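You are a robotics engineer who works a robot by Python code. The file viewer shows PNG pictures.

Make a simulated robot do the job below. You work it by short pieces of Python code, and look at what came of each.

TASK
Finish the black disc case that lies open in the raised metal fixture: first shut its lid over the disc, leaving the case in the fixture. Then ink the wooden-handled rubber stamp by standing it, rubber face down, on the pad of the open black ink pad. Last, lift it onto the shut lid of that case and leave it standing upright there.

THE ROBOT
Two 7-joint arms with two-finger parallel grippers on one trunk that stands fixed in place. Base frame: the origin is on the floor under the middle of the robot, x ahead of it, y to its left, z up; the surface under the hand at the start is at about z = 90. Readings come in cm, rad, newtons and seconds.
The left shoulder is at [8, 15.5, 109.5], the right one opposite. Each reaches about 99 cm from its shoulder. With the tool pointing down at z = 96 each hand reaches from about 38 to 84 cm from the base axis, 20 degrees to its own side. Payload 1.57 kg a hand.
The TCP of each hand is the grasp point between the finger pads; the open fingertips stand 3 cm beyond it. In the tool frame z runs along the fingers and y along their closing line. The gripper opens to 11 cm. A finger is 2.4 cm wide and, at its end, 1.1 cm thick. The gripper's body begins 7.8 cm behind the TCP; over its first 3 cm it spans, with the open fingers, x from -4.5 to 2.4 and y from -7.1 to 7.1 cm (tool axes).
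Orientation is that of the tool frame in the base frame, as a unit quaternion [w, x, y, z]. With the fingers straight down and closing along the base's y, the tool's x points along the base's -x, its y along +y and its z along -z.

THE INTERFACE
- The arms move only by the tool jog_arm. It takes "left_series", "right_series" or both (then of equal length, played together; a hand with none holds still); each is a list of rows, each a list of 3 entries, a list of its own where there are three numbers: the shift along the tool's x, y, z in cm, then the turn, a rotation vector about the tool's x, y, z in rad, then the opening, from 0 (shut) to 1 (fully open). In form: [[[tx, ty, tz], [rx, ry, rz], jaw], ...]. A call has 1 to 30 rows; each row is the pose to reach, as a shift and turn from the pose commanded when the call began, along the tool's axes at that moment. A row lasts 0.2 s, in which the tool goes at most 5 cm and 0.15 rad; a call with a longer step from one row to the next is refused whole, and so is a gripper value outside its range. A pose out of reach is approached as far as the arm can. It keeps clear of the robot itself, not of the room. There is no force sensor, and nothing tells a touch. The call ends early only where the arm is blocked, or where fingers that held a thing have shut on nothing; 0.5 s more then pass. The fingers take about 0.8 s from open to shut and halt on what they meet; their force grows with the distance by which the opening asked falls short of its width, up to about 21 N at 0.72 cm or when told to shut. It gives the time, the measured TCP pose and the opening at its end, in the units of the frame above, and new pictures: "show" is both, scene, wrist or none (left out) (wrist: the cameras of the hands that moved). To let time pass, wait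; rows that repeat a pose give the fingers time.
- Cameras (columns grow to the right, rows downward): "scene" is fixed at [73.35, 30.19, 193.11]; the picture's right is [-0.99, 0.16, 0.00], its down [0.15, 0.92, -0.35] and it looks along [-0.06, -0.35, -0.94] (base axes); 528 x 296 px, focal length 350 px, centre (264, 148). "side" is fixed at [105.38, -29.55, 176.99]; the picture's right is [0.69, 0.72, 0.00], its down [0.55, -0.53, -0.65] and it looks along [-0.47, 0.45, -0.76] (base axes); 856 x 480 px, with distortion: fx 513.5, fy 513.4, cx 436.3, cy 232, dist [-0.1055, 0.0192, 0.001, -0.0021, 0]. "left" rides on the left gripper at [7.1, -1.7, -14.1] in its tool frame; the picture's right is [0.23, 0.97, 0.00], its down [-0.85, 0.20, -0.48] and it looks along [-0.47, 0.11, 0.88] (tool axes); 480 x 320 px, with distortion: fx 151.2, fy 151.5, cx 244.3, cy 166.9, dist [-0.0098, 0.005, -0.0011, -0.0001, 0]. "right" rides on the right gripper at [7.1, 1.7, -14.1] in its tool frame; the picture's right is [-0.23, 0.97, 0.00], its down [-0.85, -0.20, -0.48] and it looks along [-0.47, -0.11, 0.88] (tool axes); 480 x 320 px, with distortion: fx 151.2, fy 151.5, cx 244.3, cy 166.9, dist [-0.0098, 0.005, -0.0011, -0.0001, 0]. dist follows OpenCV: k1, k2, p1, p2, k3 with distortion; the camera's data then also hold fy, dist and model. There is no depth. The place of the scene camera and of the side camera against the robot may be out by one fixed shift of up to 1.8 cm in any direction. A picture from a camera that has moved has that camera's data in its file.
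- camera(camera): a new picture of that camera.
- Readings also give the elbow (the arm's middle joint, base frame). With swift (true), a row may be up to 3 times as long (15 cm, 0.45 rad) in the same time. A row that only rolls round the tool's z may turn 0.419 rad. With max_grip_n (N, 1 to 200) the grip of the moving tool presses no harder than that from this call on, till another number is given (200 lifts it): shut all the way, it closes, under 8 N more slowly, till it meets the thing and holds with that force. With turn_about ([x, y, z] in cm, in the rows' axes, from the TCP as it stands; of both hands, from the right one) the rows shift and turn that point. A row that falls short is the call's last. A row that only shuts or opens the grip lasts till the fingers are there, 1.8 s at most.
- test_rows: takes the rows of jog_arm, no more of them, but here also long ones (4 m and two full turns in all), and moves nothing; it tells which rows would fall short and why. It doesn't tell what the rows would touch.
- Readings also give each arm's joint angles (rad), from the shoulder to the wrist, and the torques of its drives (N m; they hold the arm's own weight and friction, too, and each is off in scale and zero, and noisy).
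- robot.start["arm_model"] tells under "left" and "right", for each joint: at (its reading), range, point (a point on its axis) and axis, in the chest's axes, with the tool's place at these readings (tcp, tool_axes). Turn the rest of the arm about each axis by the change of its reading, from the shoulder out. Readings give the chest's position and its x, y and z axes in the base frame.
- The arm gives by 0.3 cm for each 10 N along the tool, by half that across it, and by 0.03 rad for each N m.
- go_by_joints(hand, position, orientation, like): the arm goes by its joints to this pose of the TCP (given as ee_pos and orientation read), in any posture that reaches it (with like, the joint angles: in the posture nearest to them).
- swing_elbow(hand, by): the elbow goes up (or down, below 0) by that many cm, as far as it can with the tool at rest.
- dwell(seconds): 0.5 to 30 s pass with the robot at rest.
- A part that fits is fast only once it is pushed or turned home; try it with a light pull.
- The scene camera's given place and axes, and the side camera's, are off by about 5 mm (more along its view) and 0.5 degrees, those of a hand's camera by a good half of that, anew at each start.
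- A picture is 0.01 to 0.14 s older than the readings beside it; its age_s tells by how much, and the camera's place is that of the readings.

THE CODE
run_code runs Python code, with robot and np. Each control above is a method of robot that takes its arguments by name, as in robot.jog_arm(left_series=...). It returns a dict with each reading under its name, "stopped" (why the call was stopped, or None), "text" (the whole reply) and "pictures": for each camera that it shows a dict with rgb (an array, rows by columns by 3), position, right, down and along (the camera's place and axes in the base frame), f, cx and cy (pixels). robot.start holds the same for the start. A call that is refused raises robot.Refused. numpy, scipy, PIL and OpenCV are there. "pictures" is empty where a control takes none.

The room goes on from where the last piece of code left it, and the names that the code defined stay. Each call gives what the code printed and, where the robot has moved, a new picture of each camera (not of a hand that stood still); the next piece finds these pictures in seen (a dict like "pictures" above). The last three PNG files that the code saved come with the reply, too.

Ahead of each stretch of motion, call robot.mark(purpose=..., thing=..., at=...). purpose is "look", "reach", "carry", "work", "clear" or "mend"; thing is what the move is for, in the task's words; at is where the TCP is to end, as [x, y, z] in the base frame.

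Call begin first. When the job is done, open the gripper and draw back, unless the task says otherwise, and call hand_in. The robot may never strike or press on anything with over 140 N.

Request:
begin()

```text
The code runs in /workdir/runs/start0.
t: 0.0
left_ee_pos: [46.14, 22.31, 132.05]
left_orientation: [-0.001, 0.0, 1.0, 0.001]
left_opening: 11.0
left_joint angles: [-0.028, 0.0, -0.005, 1.443, -0.161, 1.7, 0.0]
left_joint torques: [-2.01, -11.43, 1.96, -7.01, 0.04, 0.02, -0.04]
left_elbow: [11.88, 21.77, 148.2]
right_ee_pos: [48.84, -15.71, 134.29]
right_orientation: [-0.002, 0.0, 1.0, 0.0]
right_opening: 11.0
right_joint angles: [-0.188, 0.096, -0.002, 1.297, -0.161, 1.773, 0.155]
right_joint torques: [-2.36, -11.66, 1.18, -7.99, 0.02, -0.01, -0.06]
right_elbow: [15.59, -20.41, 147.85]
chest position: [8.23, 0.06, 109.52]
chest axes: [[1.0, 0.0, -0.0024], [0.0, 1.0, -0.0001], [0.0024, 0.0001, 1.0]]
at 0 s; pictures: scene, right, left, side
```

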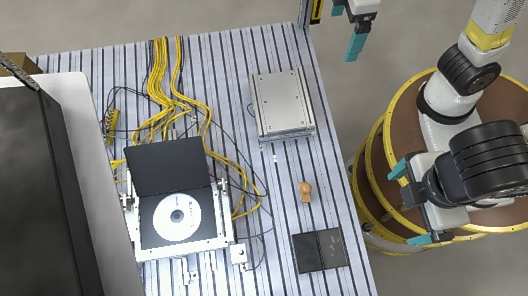

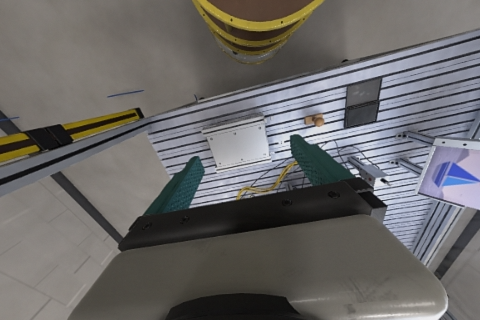

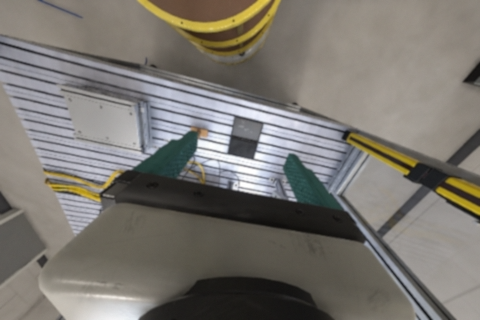

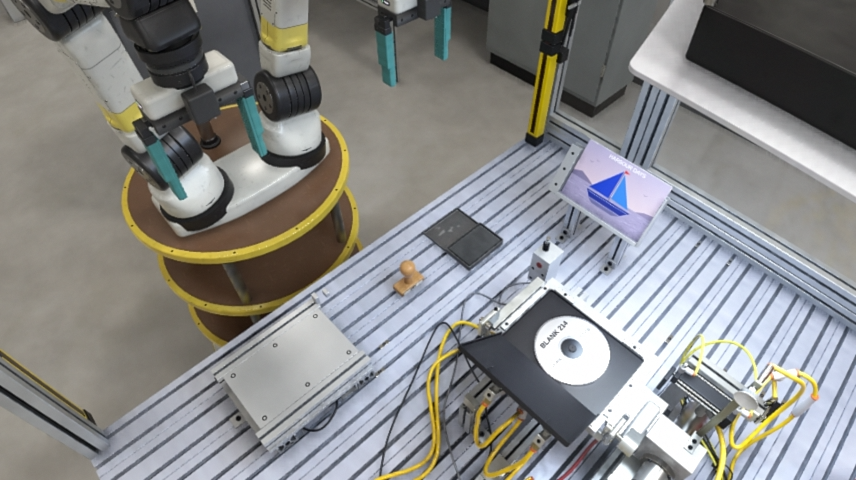

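```python
from PIL import Image
import cv2
S=robot.start
print(S.keys())
P=S['pictures']
for k,v in P.items():
    print(k,{a:b for a,b in v.items() if a!='rgb'})
def crop(pic,box,s,name):
    im=Image.fromarray(np.asarray(pic['rgb']).astype(np.uint8)).crop(box)
    im=im.resize((im.width*s,im.height*s),Image.BICUBIC); im.save(name)
crop(P['scene'],(100,110,280,296),6,'a.png')
crop(P['side'],(430,240,730,480),4,'b.png')
crop(P['side'],(370,190,530,310),7,'c.png')
print(S['arm_model'])
```

```text
dict_keys(['stopped', 'text', 't', 'left_ee_pos', 'left_orientation', 'left_opening', 'left_joint angles', 'left_joint torques', 'left_elbow', 'right_ee_pos', 'right_orientation', 'right_opening', 'right_joint angles', 'right_joint torques', 'right_elbow', 'chest position', 'chest axes', 'pictures', 'arm_model'])
scene {'position': array([ 73.35,  30.19, 193.11]), 'right': array([-0.9876,  0.1569,  0.    ]), 'down': array([ 0.1468,  0.9239, -0.3532]), 'along': array([-0.0554, -0.3489, -0.9355]), 'f': 349.9, 'cx': 264.0, 'cy': 148.0, 'age_s': 0.046}
right {'position': array([ 41.61, -14.04, 148.24]), 'right': array([2.284e-01, 9.736e-01, 1.000e-04]), 'down': array([ 0.8546, -0.2005,  0.479 ]), 'along': array([ 0.4664, -0.1093, -0.8778]), 'f': 151.2, 'cx': 244.3, 'cy': 166.9, 'fy': 151.5, 'dist': array([-0.0098,  0.005 , -0.0011, -0.0001,  0.    ]), 'model': 'radial', 'age_s': 0.023}
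left {'position': array([ 39.05,  20.65, 146.29]), 'right': array([-2.259e-01,  9.741e-01, -9.000e-04]), 'down': array([0.8558, 0.199 , 0.4776]), 'along': array([ 0.4654,  0.1071, -0.8786]), 'f': 151.2, 'cx': 244.3, 'cy': 166.9, 'fy': 151.5, 'dist': array([-0.0098,  0.005 , -0.0011, -0.0001,  0.    ]), 'model': 'radial', 'age_s': 0.021}
side {'position': array([105.38, -29.55, 176.99]), 'right': array([0.69  , 0.7238, 0.    ]), 'down': array([ 0.5522, -0.5264, -0.6465]), 'along': array([-0.4679,  0.4461, -0.7629]), 'f': 513.5, 'cx': 436.3, 'cy': 232.0, 'fy': 513.4, 'dist': array([-0.1055,  0.0192,  0.001 , -0.0021,  0.    ]), 'model': 'radial', 'age_s': 0.02}
{'left': {'at': [-0.02705, 0.0, -0.00576, 1.44269, -0.16127, 1.69925, 0.00052], 'range': [[-2.25147, 2.25147], [-1.46608, 2.05949], [-2.56563, 2.56563], [0.03491, 2.56563], [-2.86234, 2.86234], [-2.00713, 2.00713], [-3.00197, 3.00197]], 'point': [[-0.23, 13.1, -14.78], [-0.27, 15.49, 0.03], [-0.3, 17.36, 11.65], [3.49, 21.65, 38.78], [14.02, 22.26, 44.01], [37.46, 22.25, 47.13], [37.49, 22.25, 40.13]], 'axis': [[-0.0024, 0.1592, 0.9872], [0.0274, 0.9869, -0.1591], [0.0024, -0.1592, -0.9872], [0.0216, 0.987, -0.1591], [-0.9913, 0.0005, -0.1319], [0.0005, 1.0, 0.0001], [-0.0039, -0.0001, 1.0]], 'slides': [False, False, False, False, False, False, False], 'tcp': [37.56, 22.25, 22.83], 'tool_axes': [[-1.0, 0.0, -0.0039], [0.0, 1.0, 0.0001], [0.0039, 0.0001, -1.0]]}, 'right': {'at': [-0.18832, 0.09669, -0.00209, 1.29748, -0.16074, 1.77325, 0.15586], 'range': [[-2.25147, 2.25147], [-1.46608, 2.05949], [-2.56563, 2.56563], [0.03491, 2.56563], [-2.86234, 2.86234], [-2.00713, 2.00713], [-3.00197, 3.00197]], 'point': [[-0.23, -13.12, -14.78], [-0.27, -15.51, 0.03], [0.82, -17.17, 11.63], [7.13, -20.28, 38.44], [17.22, -19.31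, 44.45], [40.08, -15.72, 49.29], [40.11, -15.72, 42.29]], 'axis': [[0.0024, 0.1594, -0.9872], [-0.1876, 0.9697, 0.1562], [0.0925, -0.1408, 0.9857], [-0.1855, 0.9702, 0.156], [0.9669, 0.152, 0.2048], [-0.1551, 0.9879, -0.0007], [0.0038, -0.0001, -1.0]], 'slides': [False, False, False, False, False, False, False], 'tcp': [40.18, -15.72, 24.99], 'tool_axes': [[-1.0, 0.0001, -0.0038], [0.0001, 1.0, -0.0001], [0.0038, -0.0001, -1.0]]}}
at 0 s; pictures: a.png, b.png, c.png
```

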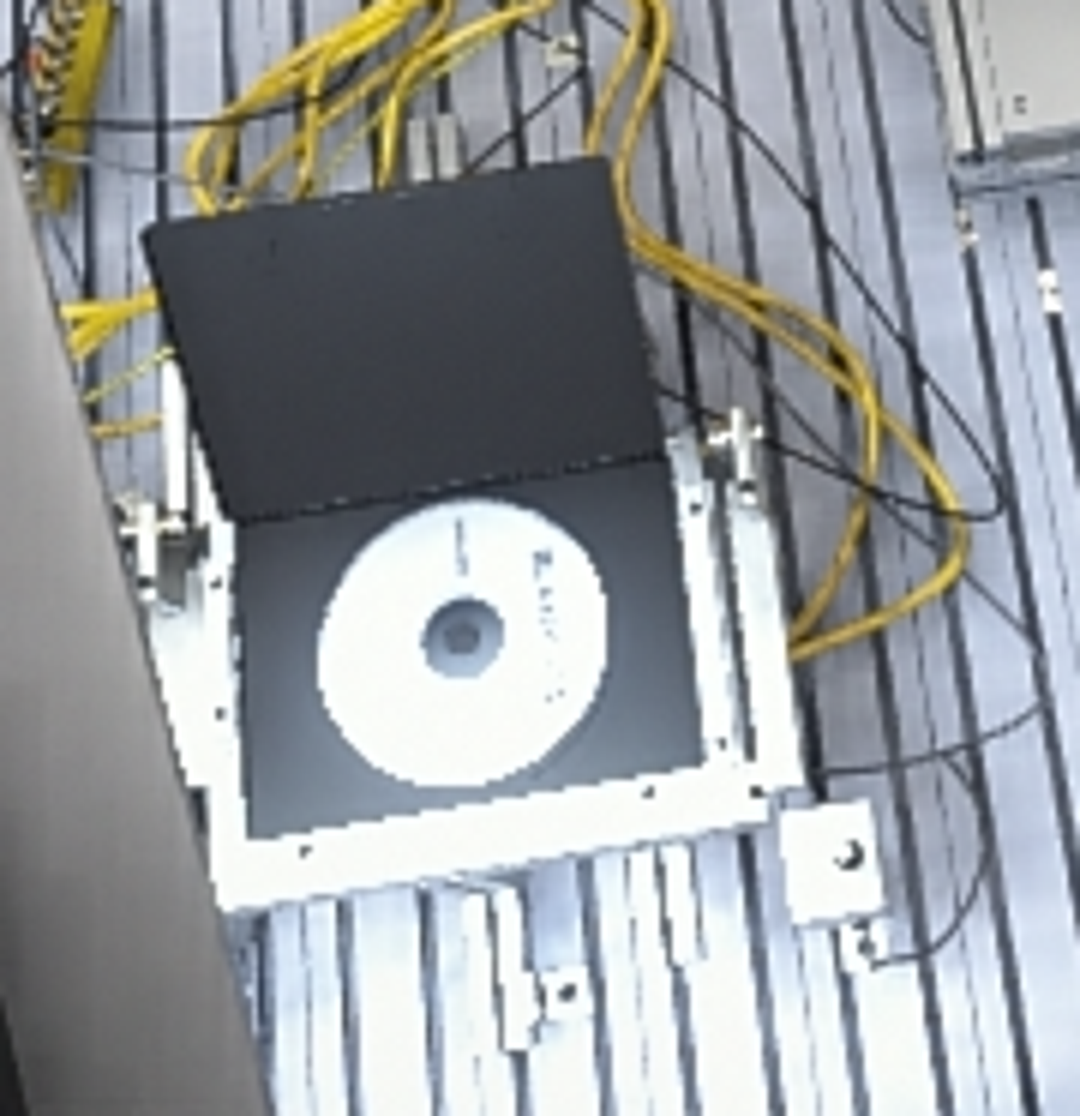

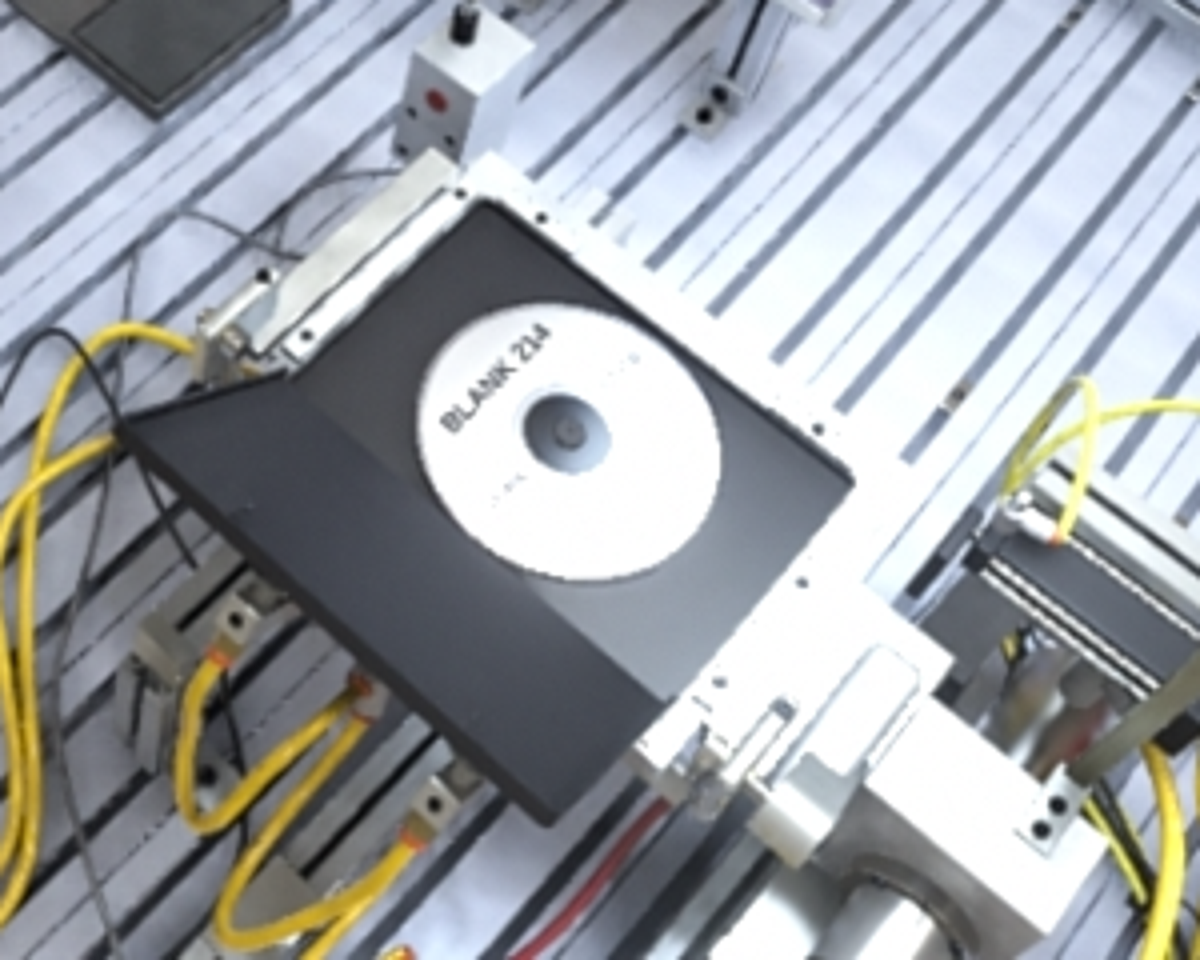

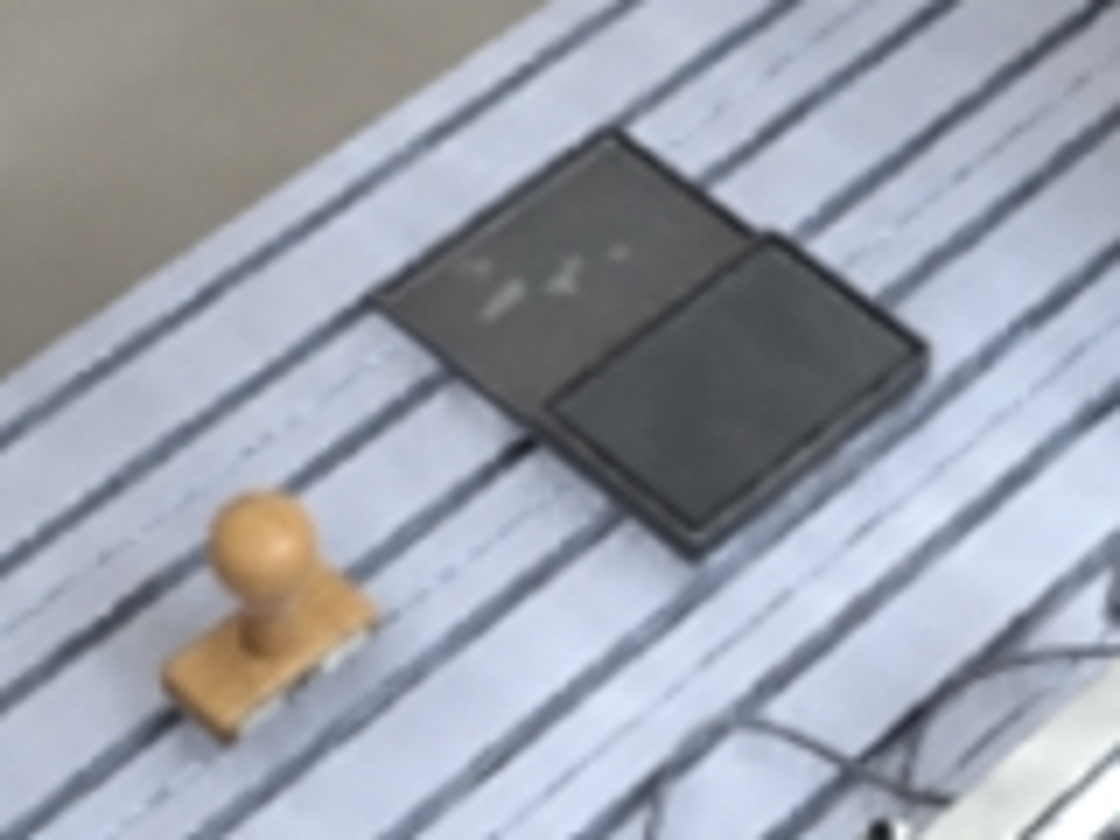

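```python
def ray(c,uv):
    u,v=uv
    if 'dist' in c:
        K=np.array([[c['f'],0,c['cx']],[0,c['fy'],c['cy']],[0,0,1]])
        x,y=cv2.undistortPoints(np.array([[[u,v]]],float),K,np.array(c['dist']))[0,0]
    else:
        x=(u-c['cx'])/c['f']; y=(v-c['cy'])/c['f']
    d=x*np.array(c['right'])+y*np.array(c['down'])+np.array(c['along'])
    return np.array(c['position']),d/np.linalg.norm(d)
def tri(*obs):
    A=np.zeros((3,3));b=np.zeros(3);R=[]
    for c,uv in obs:
        o,d=ray(c,uv);M=np.eye(3)-np.outer(d,d);A+=M;b+=M@o;R.append((o,M))
    p=np.linalg.solve(A,b)
    return p.round(2),[round(float(np.linalg.norm(M@(p-o))),2) for o,M in R]
def onz(c,uv,z):
    o,d=ray(c,uv);return (o+d*(z-o[2])/d[2]).round(2)
def proj(c,p):
    q=np.array(p,float)-np.array(c['position'])
    q=np.array([q@c['right'],q@c['down'],q@c['along']])
    if 'dist' in c:
        K=np.array([[c['f'],0,c['cx']],[0,c['fy'],c['cy']],[0,0,1]])
        return cv2.projectPoints(q[None],np.zeros(3),np.zeros(3),K,np.array(c['dist']))[0][0,0]
    return np.array([c['cx']+c['f']*q[0]/q[2],c['cy']+c['f']*q[1]/q[2]])
sc,sd=P['scene'],P['side']
fa=lambda x,y:(100+x/6-.5,110+y/6-.5)
fb=lambda x,y:(430+x/4-.5,240+y/4-.5)
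fc=lambda x,y:(370+x/7-.5,190+y/7-.5)
for n,a,b in [('lid near',(606,157),(117,422)),('lid far',(143,232),(553,817)),('hinge near',(668,458),(293,378)),('hinge far',(236,523),(672,703)),('base near',(703,765),(483,198)),('base far',(249,840),(857,478)),('hub',(462,636),(568,432)),('screw',(648,792),(541,217)),('screw',(306,851),(819,429)),('screw',(721,742),(460,193)),('screw',(696,507),(306,335)),('screw',(220,713),(802,582)),('screw',(216,582),(720,682)),('knob',(850,853),(464,10))]:
    print(n,tri((sc,fa(*a)),(sd,fb(*b))))
crop(sc,(270,160,370,290),8,'a.png')
crop(P['right'],(280,60,440,210),6,'b.png')
crop(P['left'],(160,90,320,210),6,'c.png')
```

```text
lid near (array([ 83.54,  -4.66, 114.52]), [0.1, 0.1])
lid far (array([102.17,  -4.49, 114.24]), [0.02, 0.02])
hinge near (array([ 83.55,   5.56, 104.84]), [0.21, 0.21])
hinge far (array([102.06,   5.49, 104.88]), [0.2, 0.2])
base near (array([ 83.38,  18.44, 104.01]), [0.01, 0.01])
base far (array([102.05,  18.56, 104.19]), [0.06, 0.06])
hub (array([ 92.79,  11.71, 104.64]), [0.06, 0.06])
screw (array([ 85.75,  19.23, 104.32]), [0.05, 0.05])
screw (array([ 99.78,  19.35, 104.14]), [0.05, 0.05])
screw (array([ 82.56,  17.7 , 104.31]), [0.05, 0.05])
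screw (array([ 82.55,   7.71, 104.33]), [0.1, 0.1])
screw (array([102.97,  13.24, 104.34]), [0.01, 0.01])
screw (array([102.98,   7.72, 104.39]), [0.03, 0.03])
knob (array([ 77.7 ,  23.2 , 107.71]), [0.04, 0.04])
at 0 s; pictures: a.png, b.png, c.png
```

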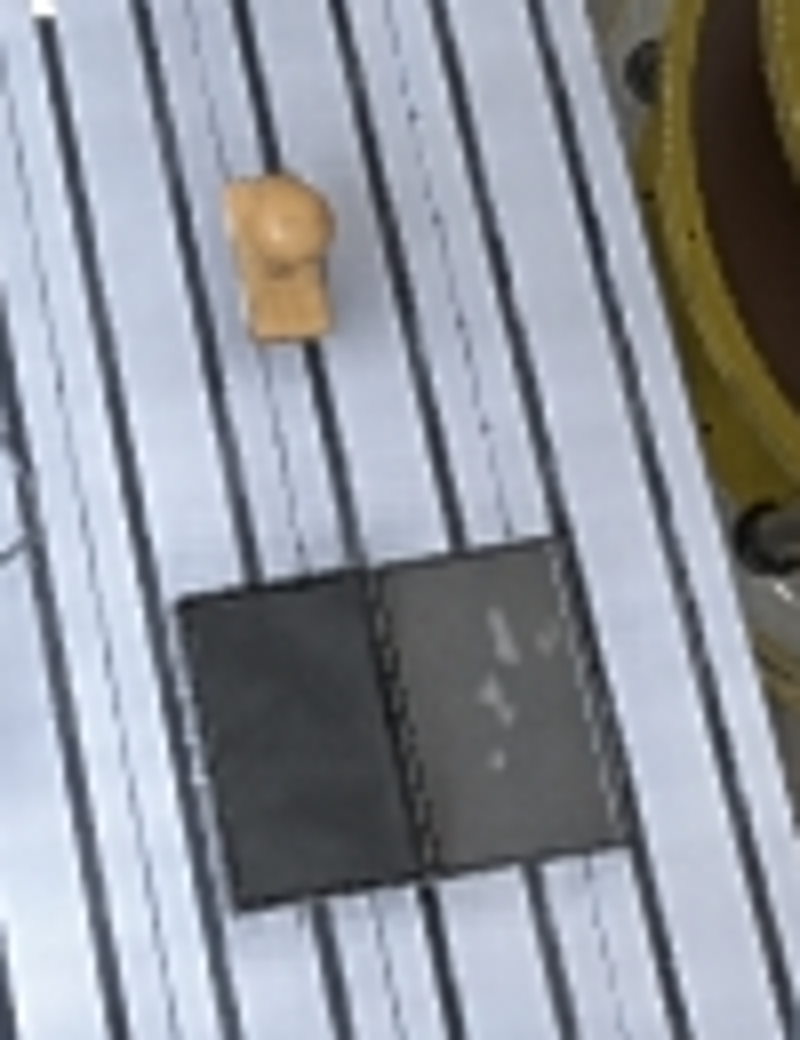

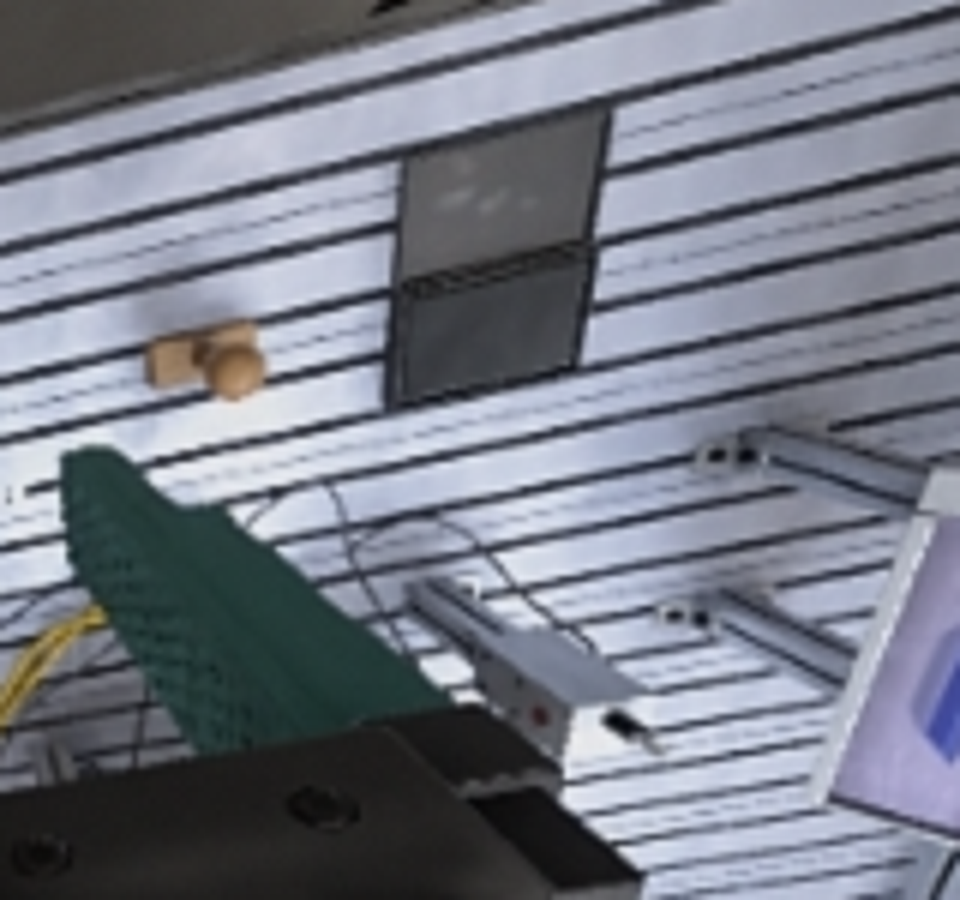

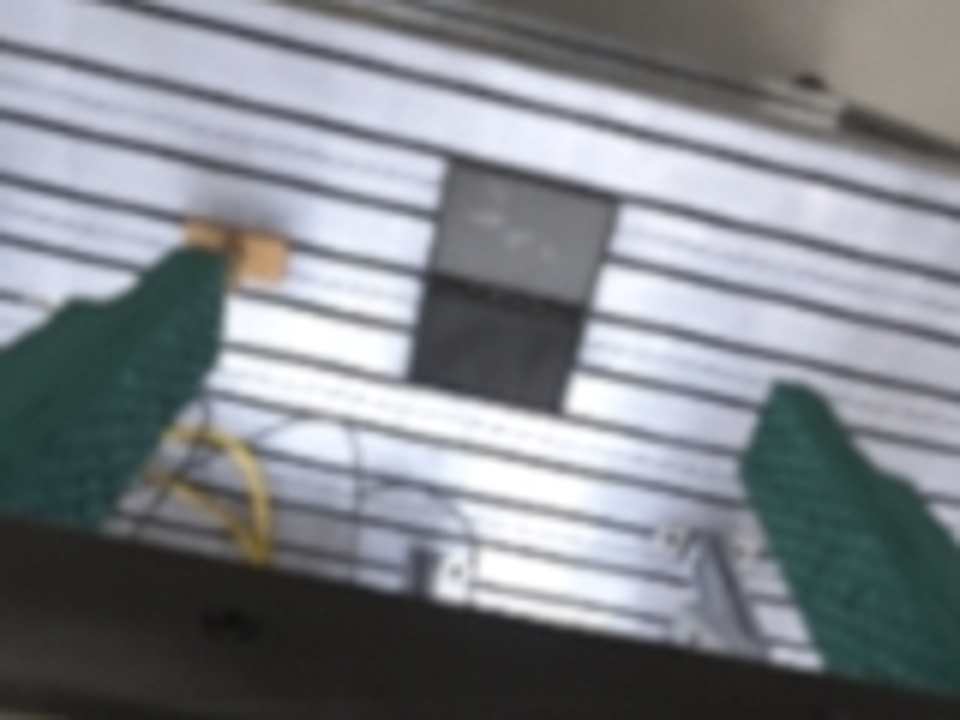

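```python
ga=lambda x,y:(270+x/8-.5,160+y/8-.5)
gr=lambda x,y:(280+x/6-.5,60+y/6-.5)
gl=lambda x,y:(160+x/6-.5,90+y/6-.5)
L,Rr=P['left'],P['right']
for n,a,c,r,l in [('inklid -y',(566,534),(366,298),(403,157),(447,157)),('inklid +y',(636,845),(612,123),(612,103),(620,203)),('pad far -y',(175,598),(695,535),(396,410),(410,381)),('pad far +y',(235,909),(928,346),(580,368),(563,413)),('smudge',(492,692),(563,282),(490,205),(517,238))]:
    print(n,tri((sc,ga(*a)),(sd,fc(*c))),tri((Rr,gr(*r)),(L,gl(*l))))
print('pad near -y',tri((sc,ga(367,568)),(sd,fc(545,405))))
print('pad near +y',tri((sc,ga(428,875)),(sd,fc(770,232))))
print('knob',tri((sc,ga(288,220)),(sd,fc(262,545))),tri((sc,ga(288,220)),(sd,fc(262,545)),(Rr,gr(235,369))))
print('stamp far -y',tri((sc,ga(224,186)),(sd,fc(226,718))))
print('stamp far +y',tri((sc,ga(251,334)),(sd,fc(377,603))))
crop(sd,(110,60,290,220),6,'a.png')
crop(sd,(360,0,480,100),8,'b.png')
crop(sc,(320,0,500,260),4,'c.png')
for h in ['left','right']:
  p=np.array(S[h+'_ee_pos'])
  for s in (-1,1):
    q=p+[0,s*6.05,-3]
    print(h,s,proj(sc,q),proj(sd,q))
```

```text
inklid -y (array([49.22, 19.25, 89.37]), [0.2, 0.2]) (array([49.53, 19.25, 90.9 ]), [0.28, 0.28])
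inklid +y (array([49.39, 30.16, 89.65]), [0.24, 0.24]) (array([49.55, 29.83, 91.3 ]), [0.13, 0.13])
pad far -y (array([63.78, 19.34, 90.74]), [0.1, 0.1]) (array([63.87, 19.65, 91.49]), [0.34, 0.34])
pad far +y (array([63.66, 29.96, 90.6 ]), [0.1, 0.1]) (array([63.52, 29.9 , 92.17]), [0.33, 0.33])
smudge (array([53.12, 24.26, 89.4 ]), [0.19, 0.19]) (array([53.23, 24.36, 90.81]), [0.26, 0.26])
pad near -y (array([56.96, 19.49, 90.75]), [0.31, 0.31])
pad near +y (array([56.85, 29.94, 90.42]), [0.15, 0.15])
knob (array([57.87,  7.54, 95.55]), [0.18, 0.18]) (array([57.96,  7.68, 95.9 ]), [0.23, 0.3, 0.32])
stamp far -y (array([59.21,  4.8 , 91.08]), [0.11, 0.11])
stamp far +y (array([59.35, 10.53, 91.32]), [0.13, 0.13])
left -1 [394.29455319 178.40914478] [389.9143379   77.19315336]
left 1 [413.85739537 243.49232363] [442.00321696  51.17737884]
right -1 [336.6589579   13.31900845] [178.23445211 187.52945208]
right 1 [349.94354396  59.05479095] [258.67454922 144.5308291 ]
at 0 s; pictures: a.png, b.png, c.png
```

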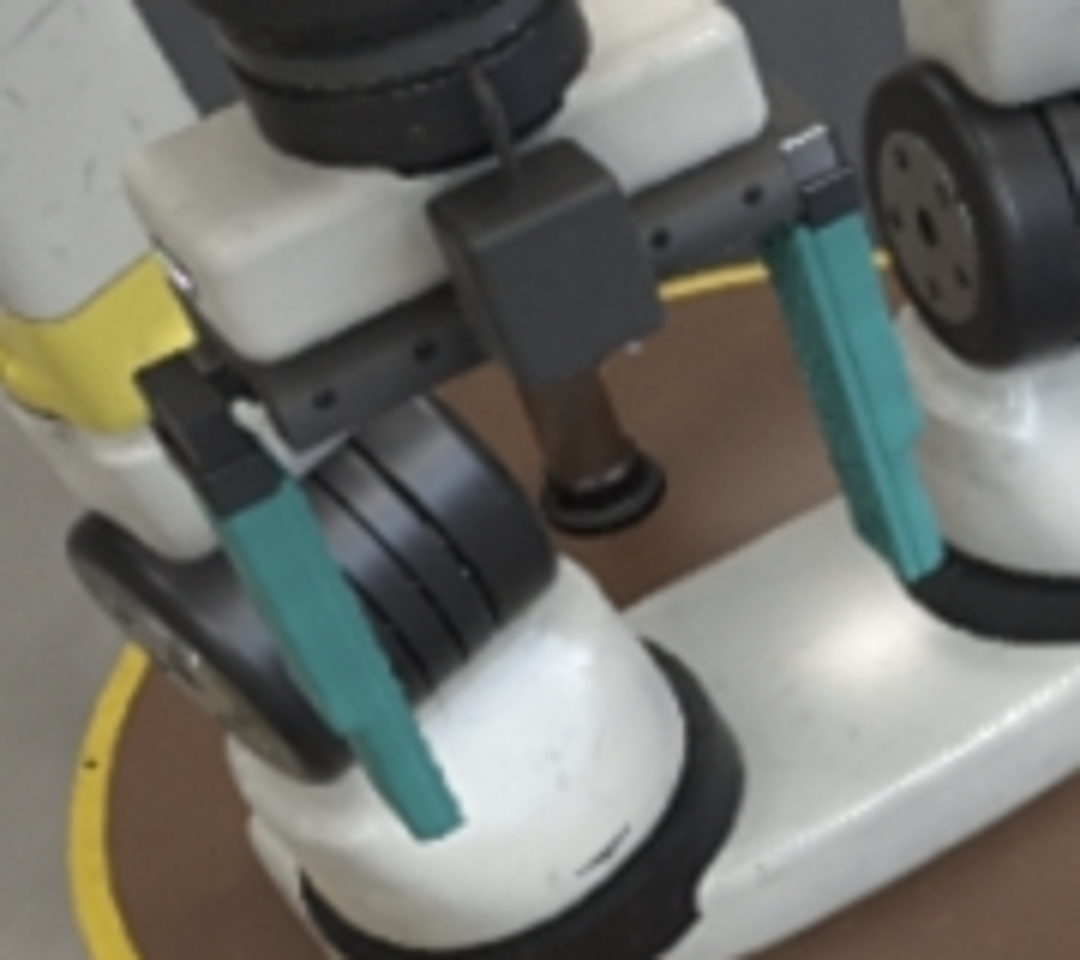

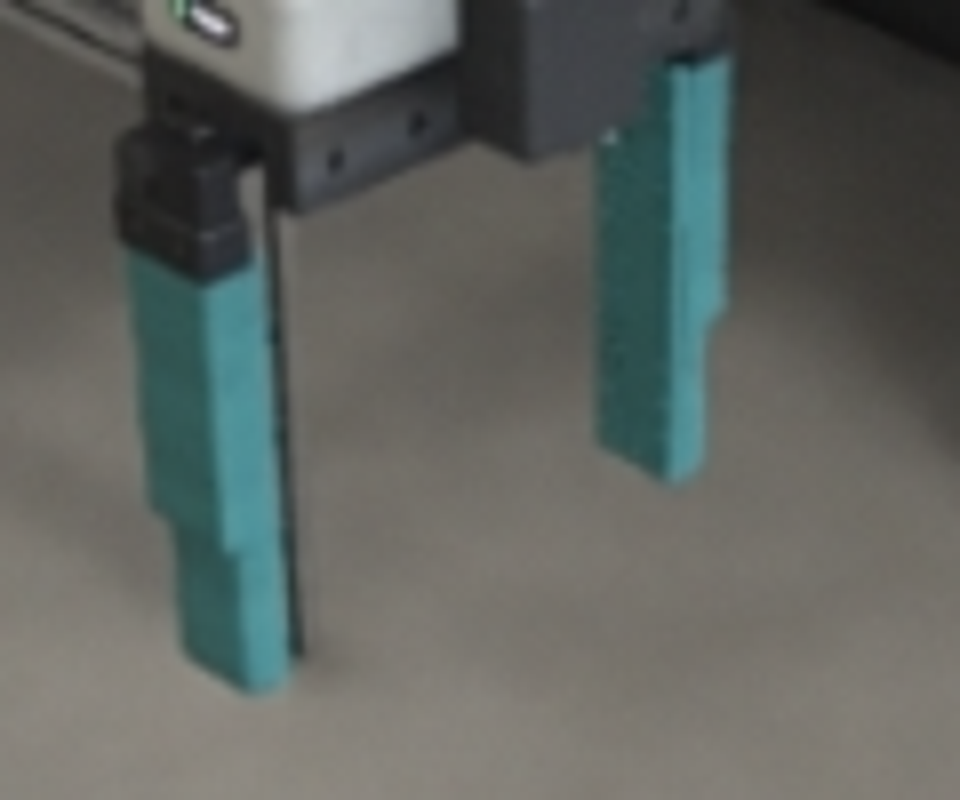

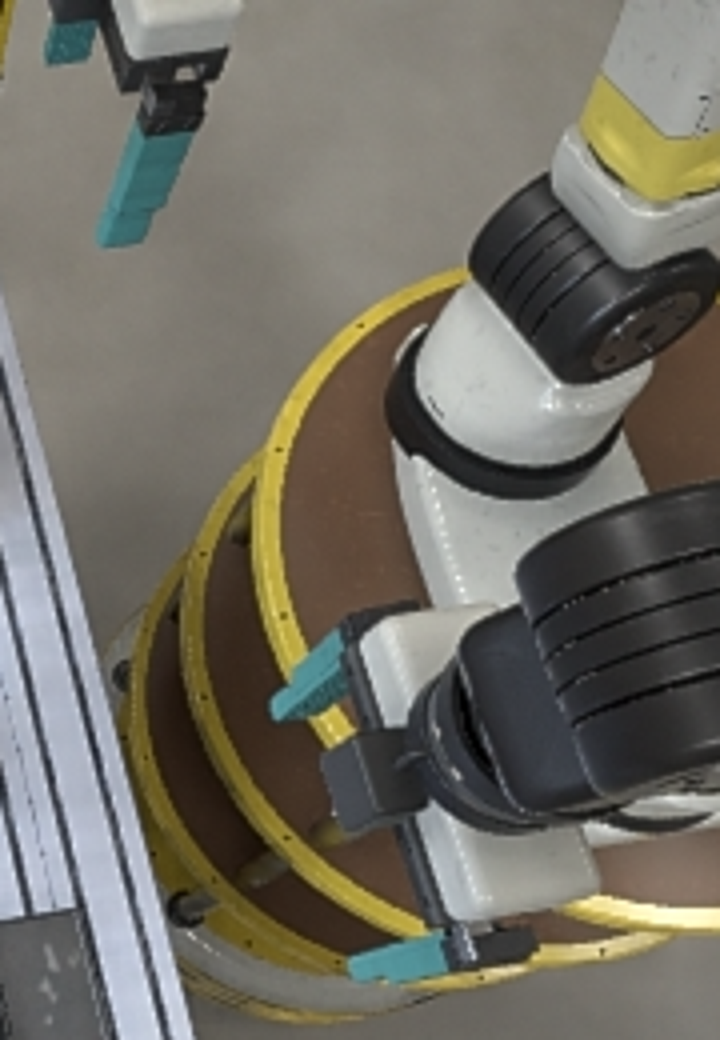

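```python
for h,s,a,b in [('right',-1,(336,14.5),(180.8,195.5)),('right',1,(349.7,59.5),(260.5,152)),('left',-1,(392.5,177.5),(389.5,82.6)),('left',1,(412.5,241.5),(441,57))]:
    q=np.array(S[h+'_ee_pos'])+[0,s*6.05,-3]
    p,e=tri((sc,a),(sd,b)); print(h,s,q-p,e)
Image.fromarray(np.asarray(sd['rgb']).astype(np.uint8)).resize((1712,960),Image.BICUBIC).save('a.png')
Image.fromarray(np.asarray(sc['rgb']).astype(np.uint8)).resize((1584,888),Image.BICUBIC).save('b.png')
Image.fromarray(np.asarray(Rr['rgb']).astype(np.uint8)).resize((1440,960),Image.BICUBIC).save('c.png')
```

```text
right -1 [-0.02  0.32  1.04] [0.25, 0.25]
right 1 [0.05 0.29 1.01] [0.31, 0.31]
left -1 [-0.05  0.34  0.81] [0.12, 0.12]
left 1 [0.14 0.32 1.02] [0.17, 0.17]
at 0 s; pictures: a.png, b.png, c.png
```

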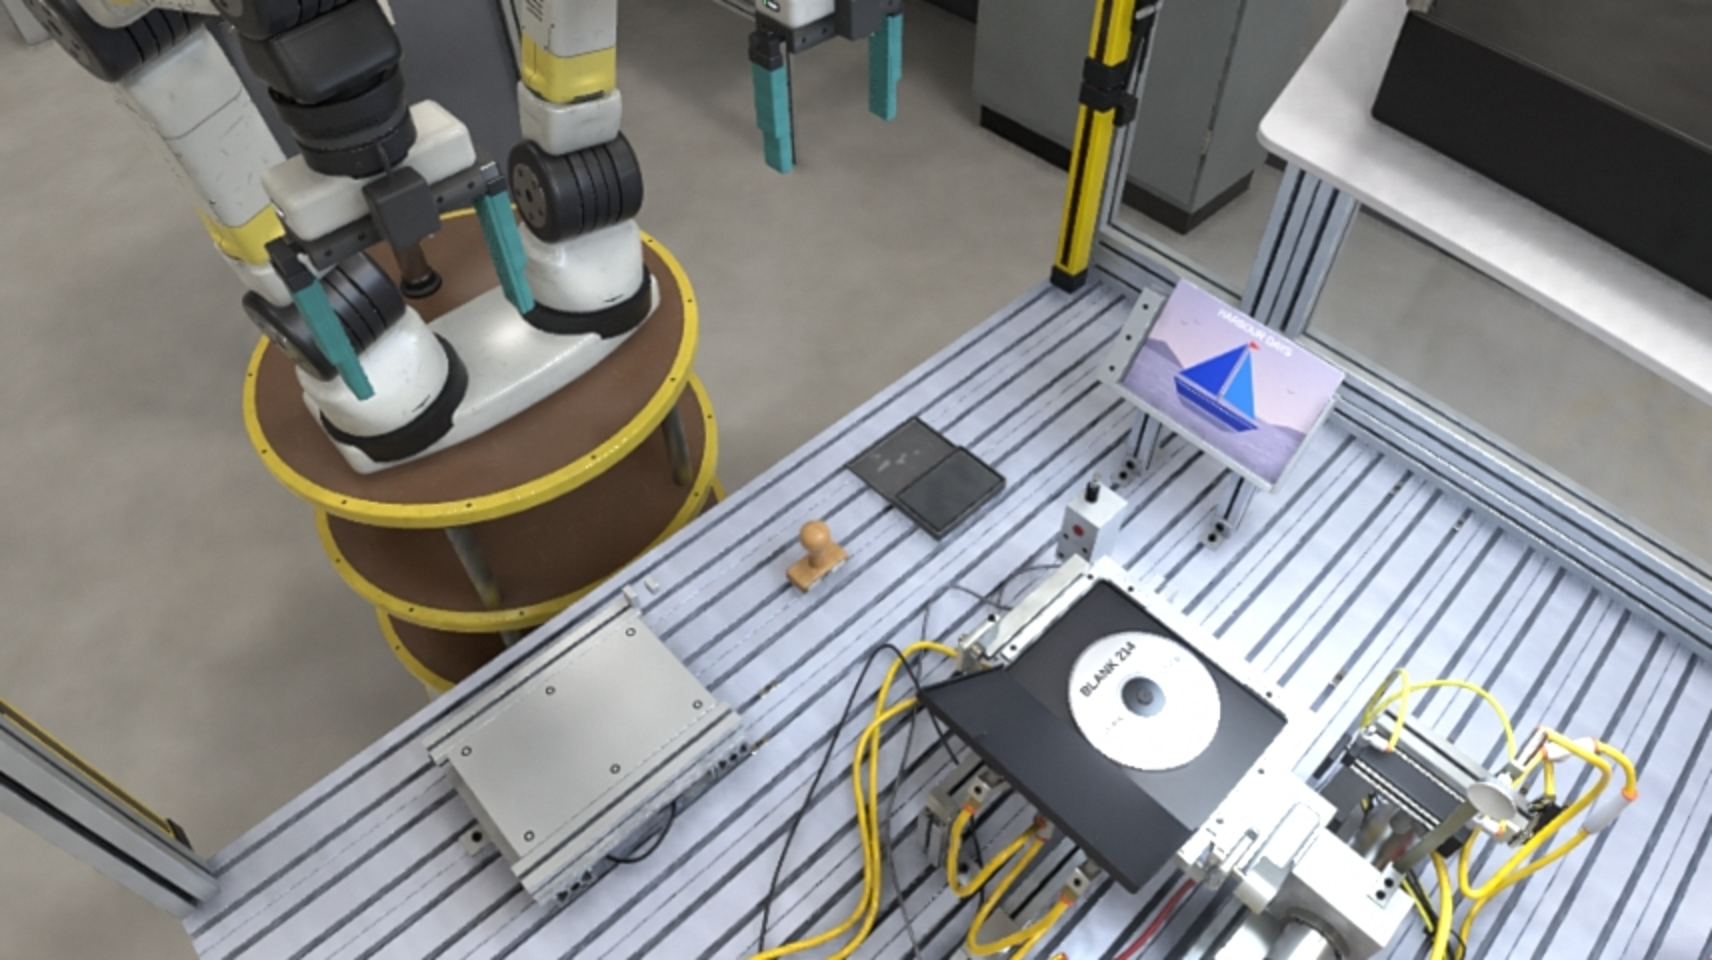

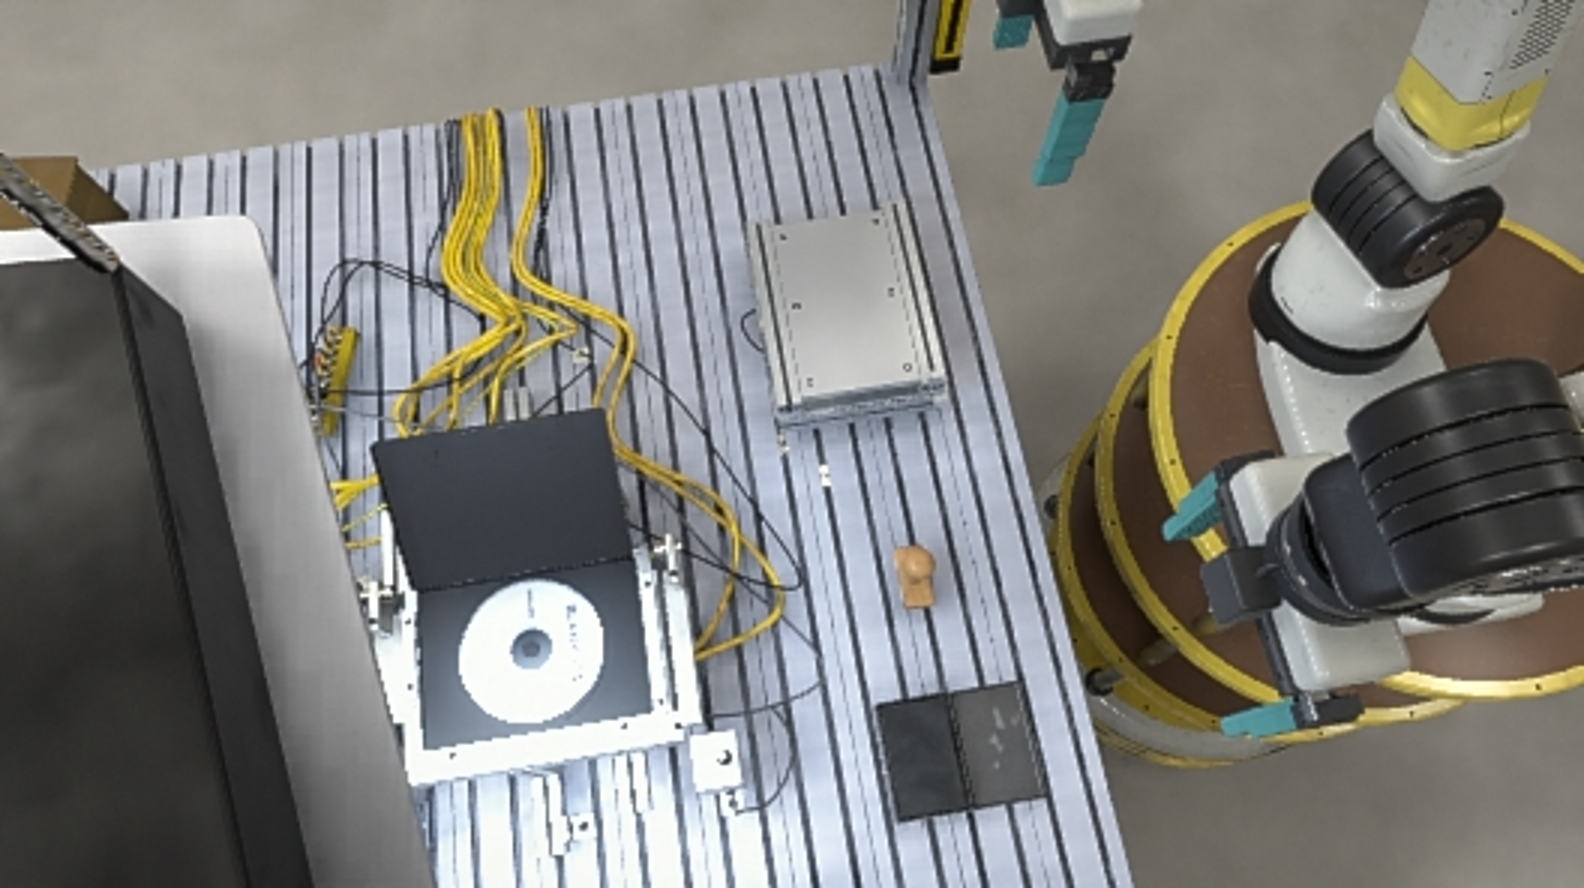

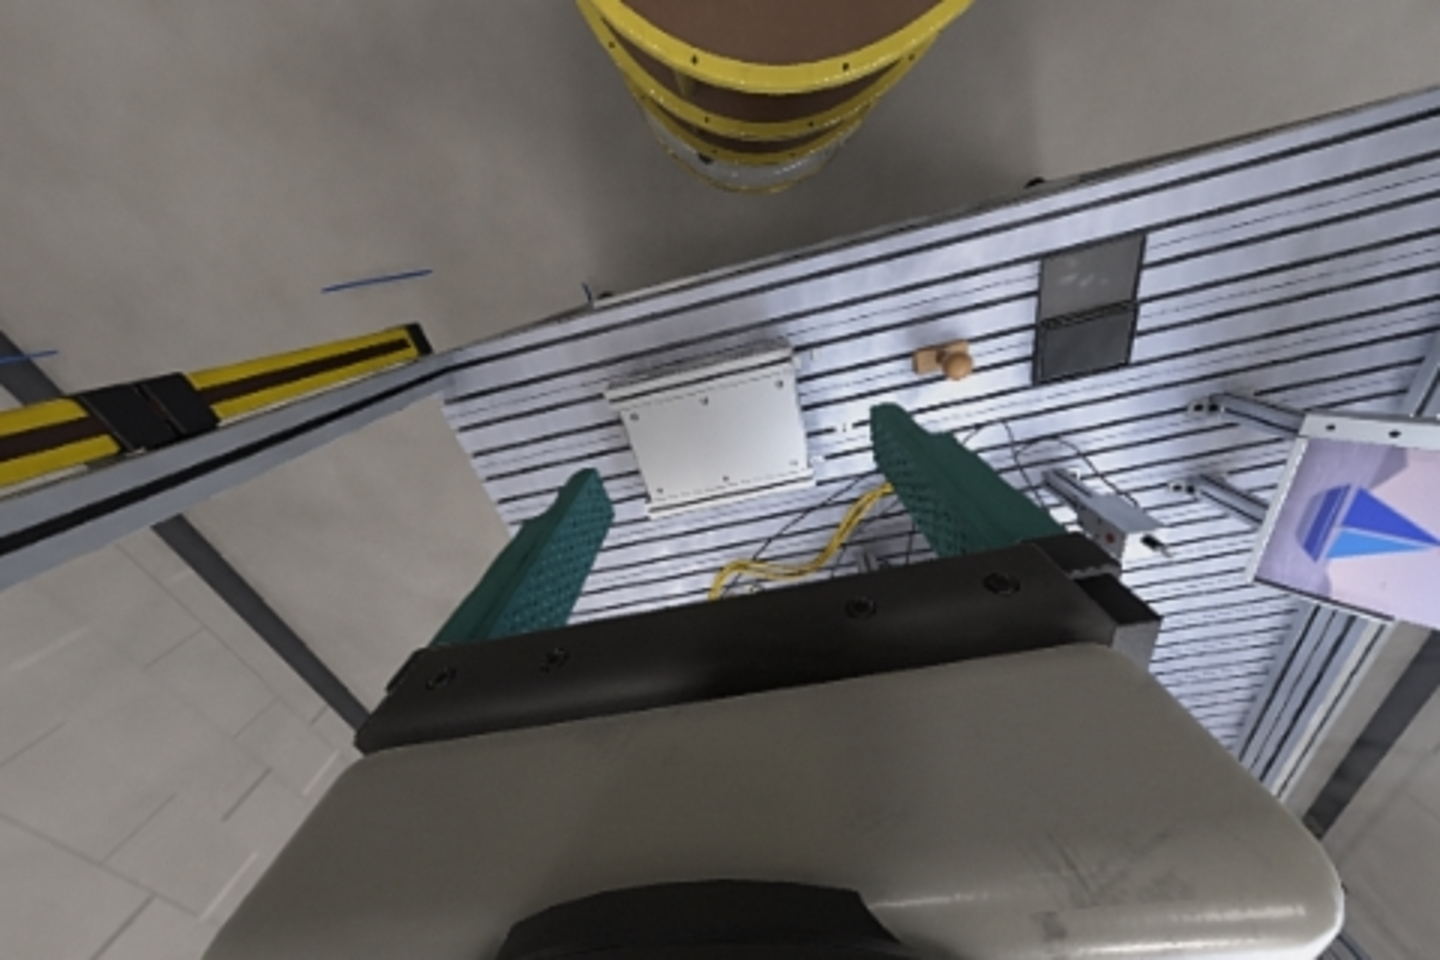

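```python
SH=np.array([0.03,0.3,0.95])
def fix(c):
    c=dict(c); c['position']=np.array(c['position'])+SH; return c
def grab(name,n=4):
    ps=[robot.camera(camera=name)['pictures'][name] for i in range(n)]
    c=dict(ps[-1]); c['rgb']=np.mean([np.asarray(p['rgb'],float) for p in ps],0)
    return fix(c) if name in('scene','side') else c
sc,sd=grab('scene'),grab('side')
sc0,sd0=sc,sd
def cropg(pic,box,s,name,g=1.0,pts=()):
    a=(np.clip(np.asarray(pic['rgb'],float)/255,0,1)**g*255).astype(np.uint8)
    im=Image.fromarray(a).crop(box); im=np.array(im.resize((im.width*s,im.height*s),Image.BICUBIC))
    for p in pts:
        u,v=proj(pic,p); cv2.circle(im,(int((u+.5-box[0])*s),int((v+.5-box[1])*s)),3,(255,0,0),-1)
    Image.fromarray(im).save(name)
cropg(sd,(445,270,575,400),8,'a.png',0.6)
cropg(sd,(520,340,660,470),8,'b.png',0.6)
cropg(sc,(110,125,250,275),7,'c.png',0.7)
print('shelf',tri((sc,(84,73)),(sd,(631,66))))
for z in (96,100,104,108):
    print(z,[onz(sd,fb(*q),z) for q in [(235,620),(433,803),(362,688),(150,640)]])
print('clamp',tri((sc,fa(747,490)),(sd,fb(264,275))))
```

```text
shelf (array([ 91.25,   4.03, 157.76]), [0.09, 0.09])
96 [array([86.79,  0.48, 96.  ]), array([97.5 ,  0.52, 96.  ]), array([92.42,  2.07, 96.  ]), array([84.94, -2.69, 96.  ])]
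100 [array([ 87.7 ,  -0.97, 100.  ]), array([ 97.89,  -0.94, 100.  ]), array([ 93.05,   0.54, 100.  ]), array([ 85.94,  -3.99, 100.  ])]
104 [array([ 88.61,  -2.42, 104.  ]), array([ 98.28,  -2.39, 104.  ]), array([ 93.69,  -0.99, 104.  ]), array([ 86.94,  -5.28, 104.  ])]
108 [array([ 89.52,  -3.88, 108.  ]), array([ 98.66,  -3.84, 108.  ]), array([ 94.32,  -2.52, 108.  ]), array([ 87.94,  -6.58, 108.  ])]
clamp (array([ 80.14,   8.02, 106.98]), [0.03, 0.03])
at 0 s; pictures: a.png, b.png, c.png
```

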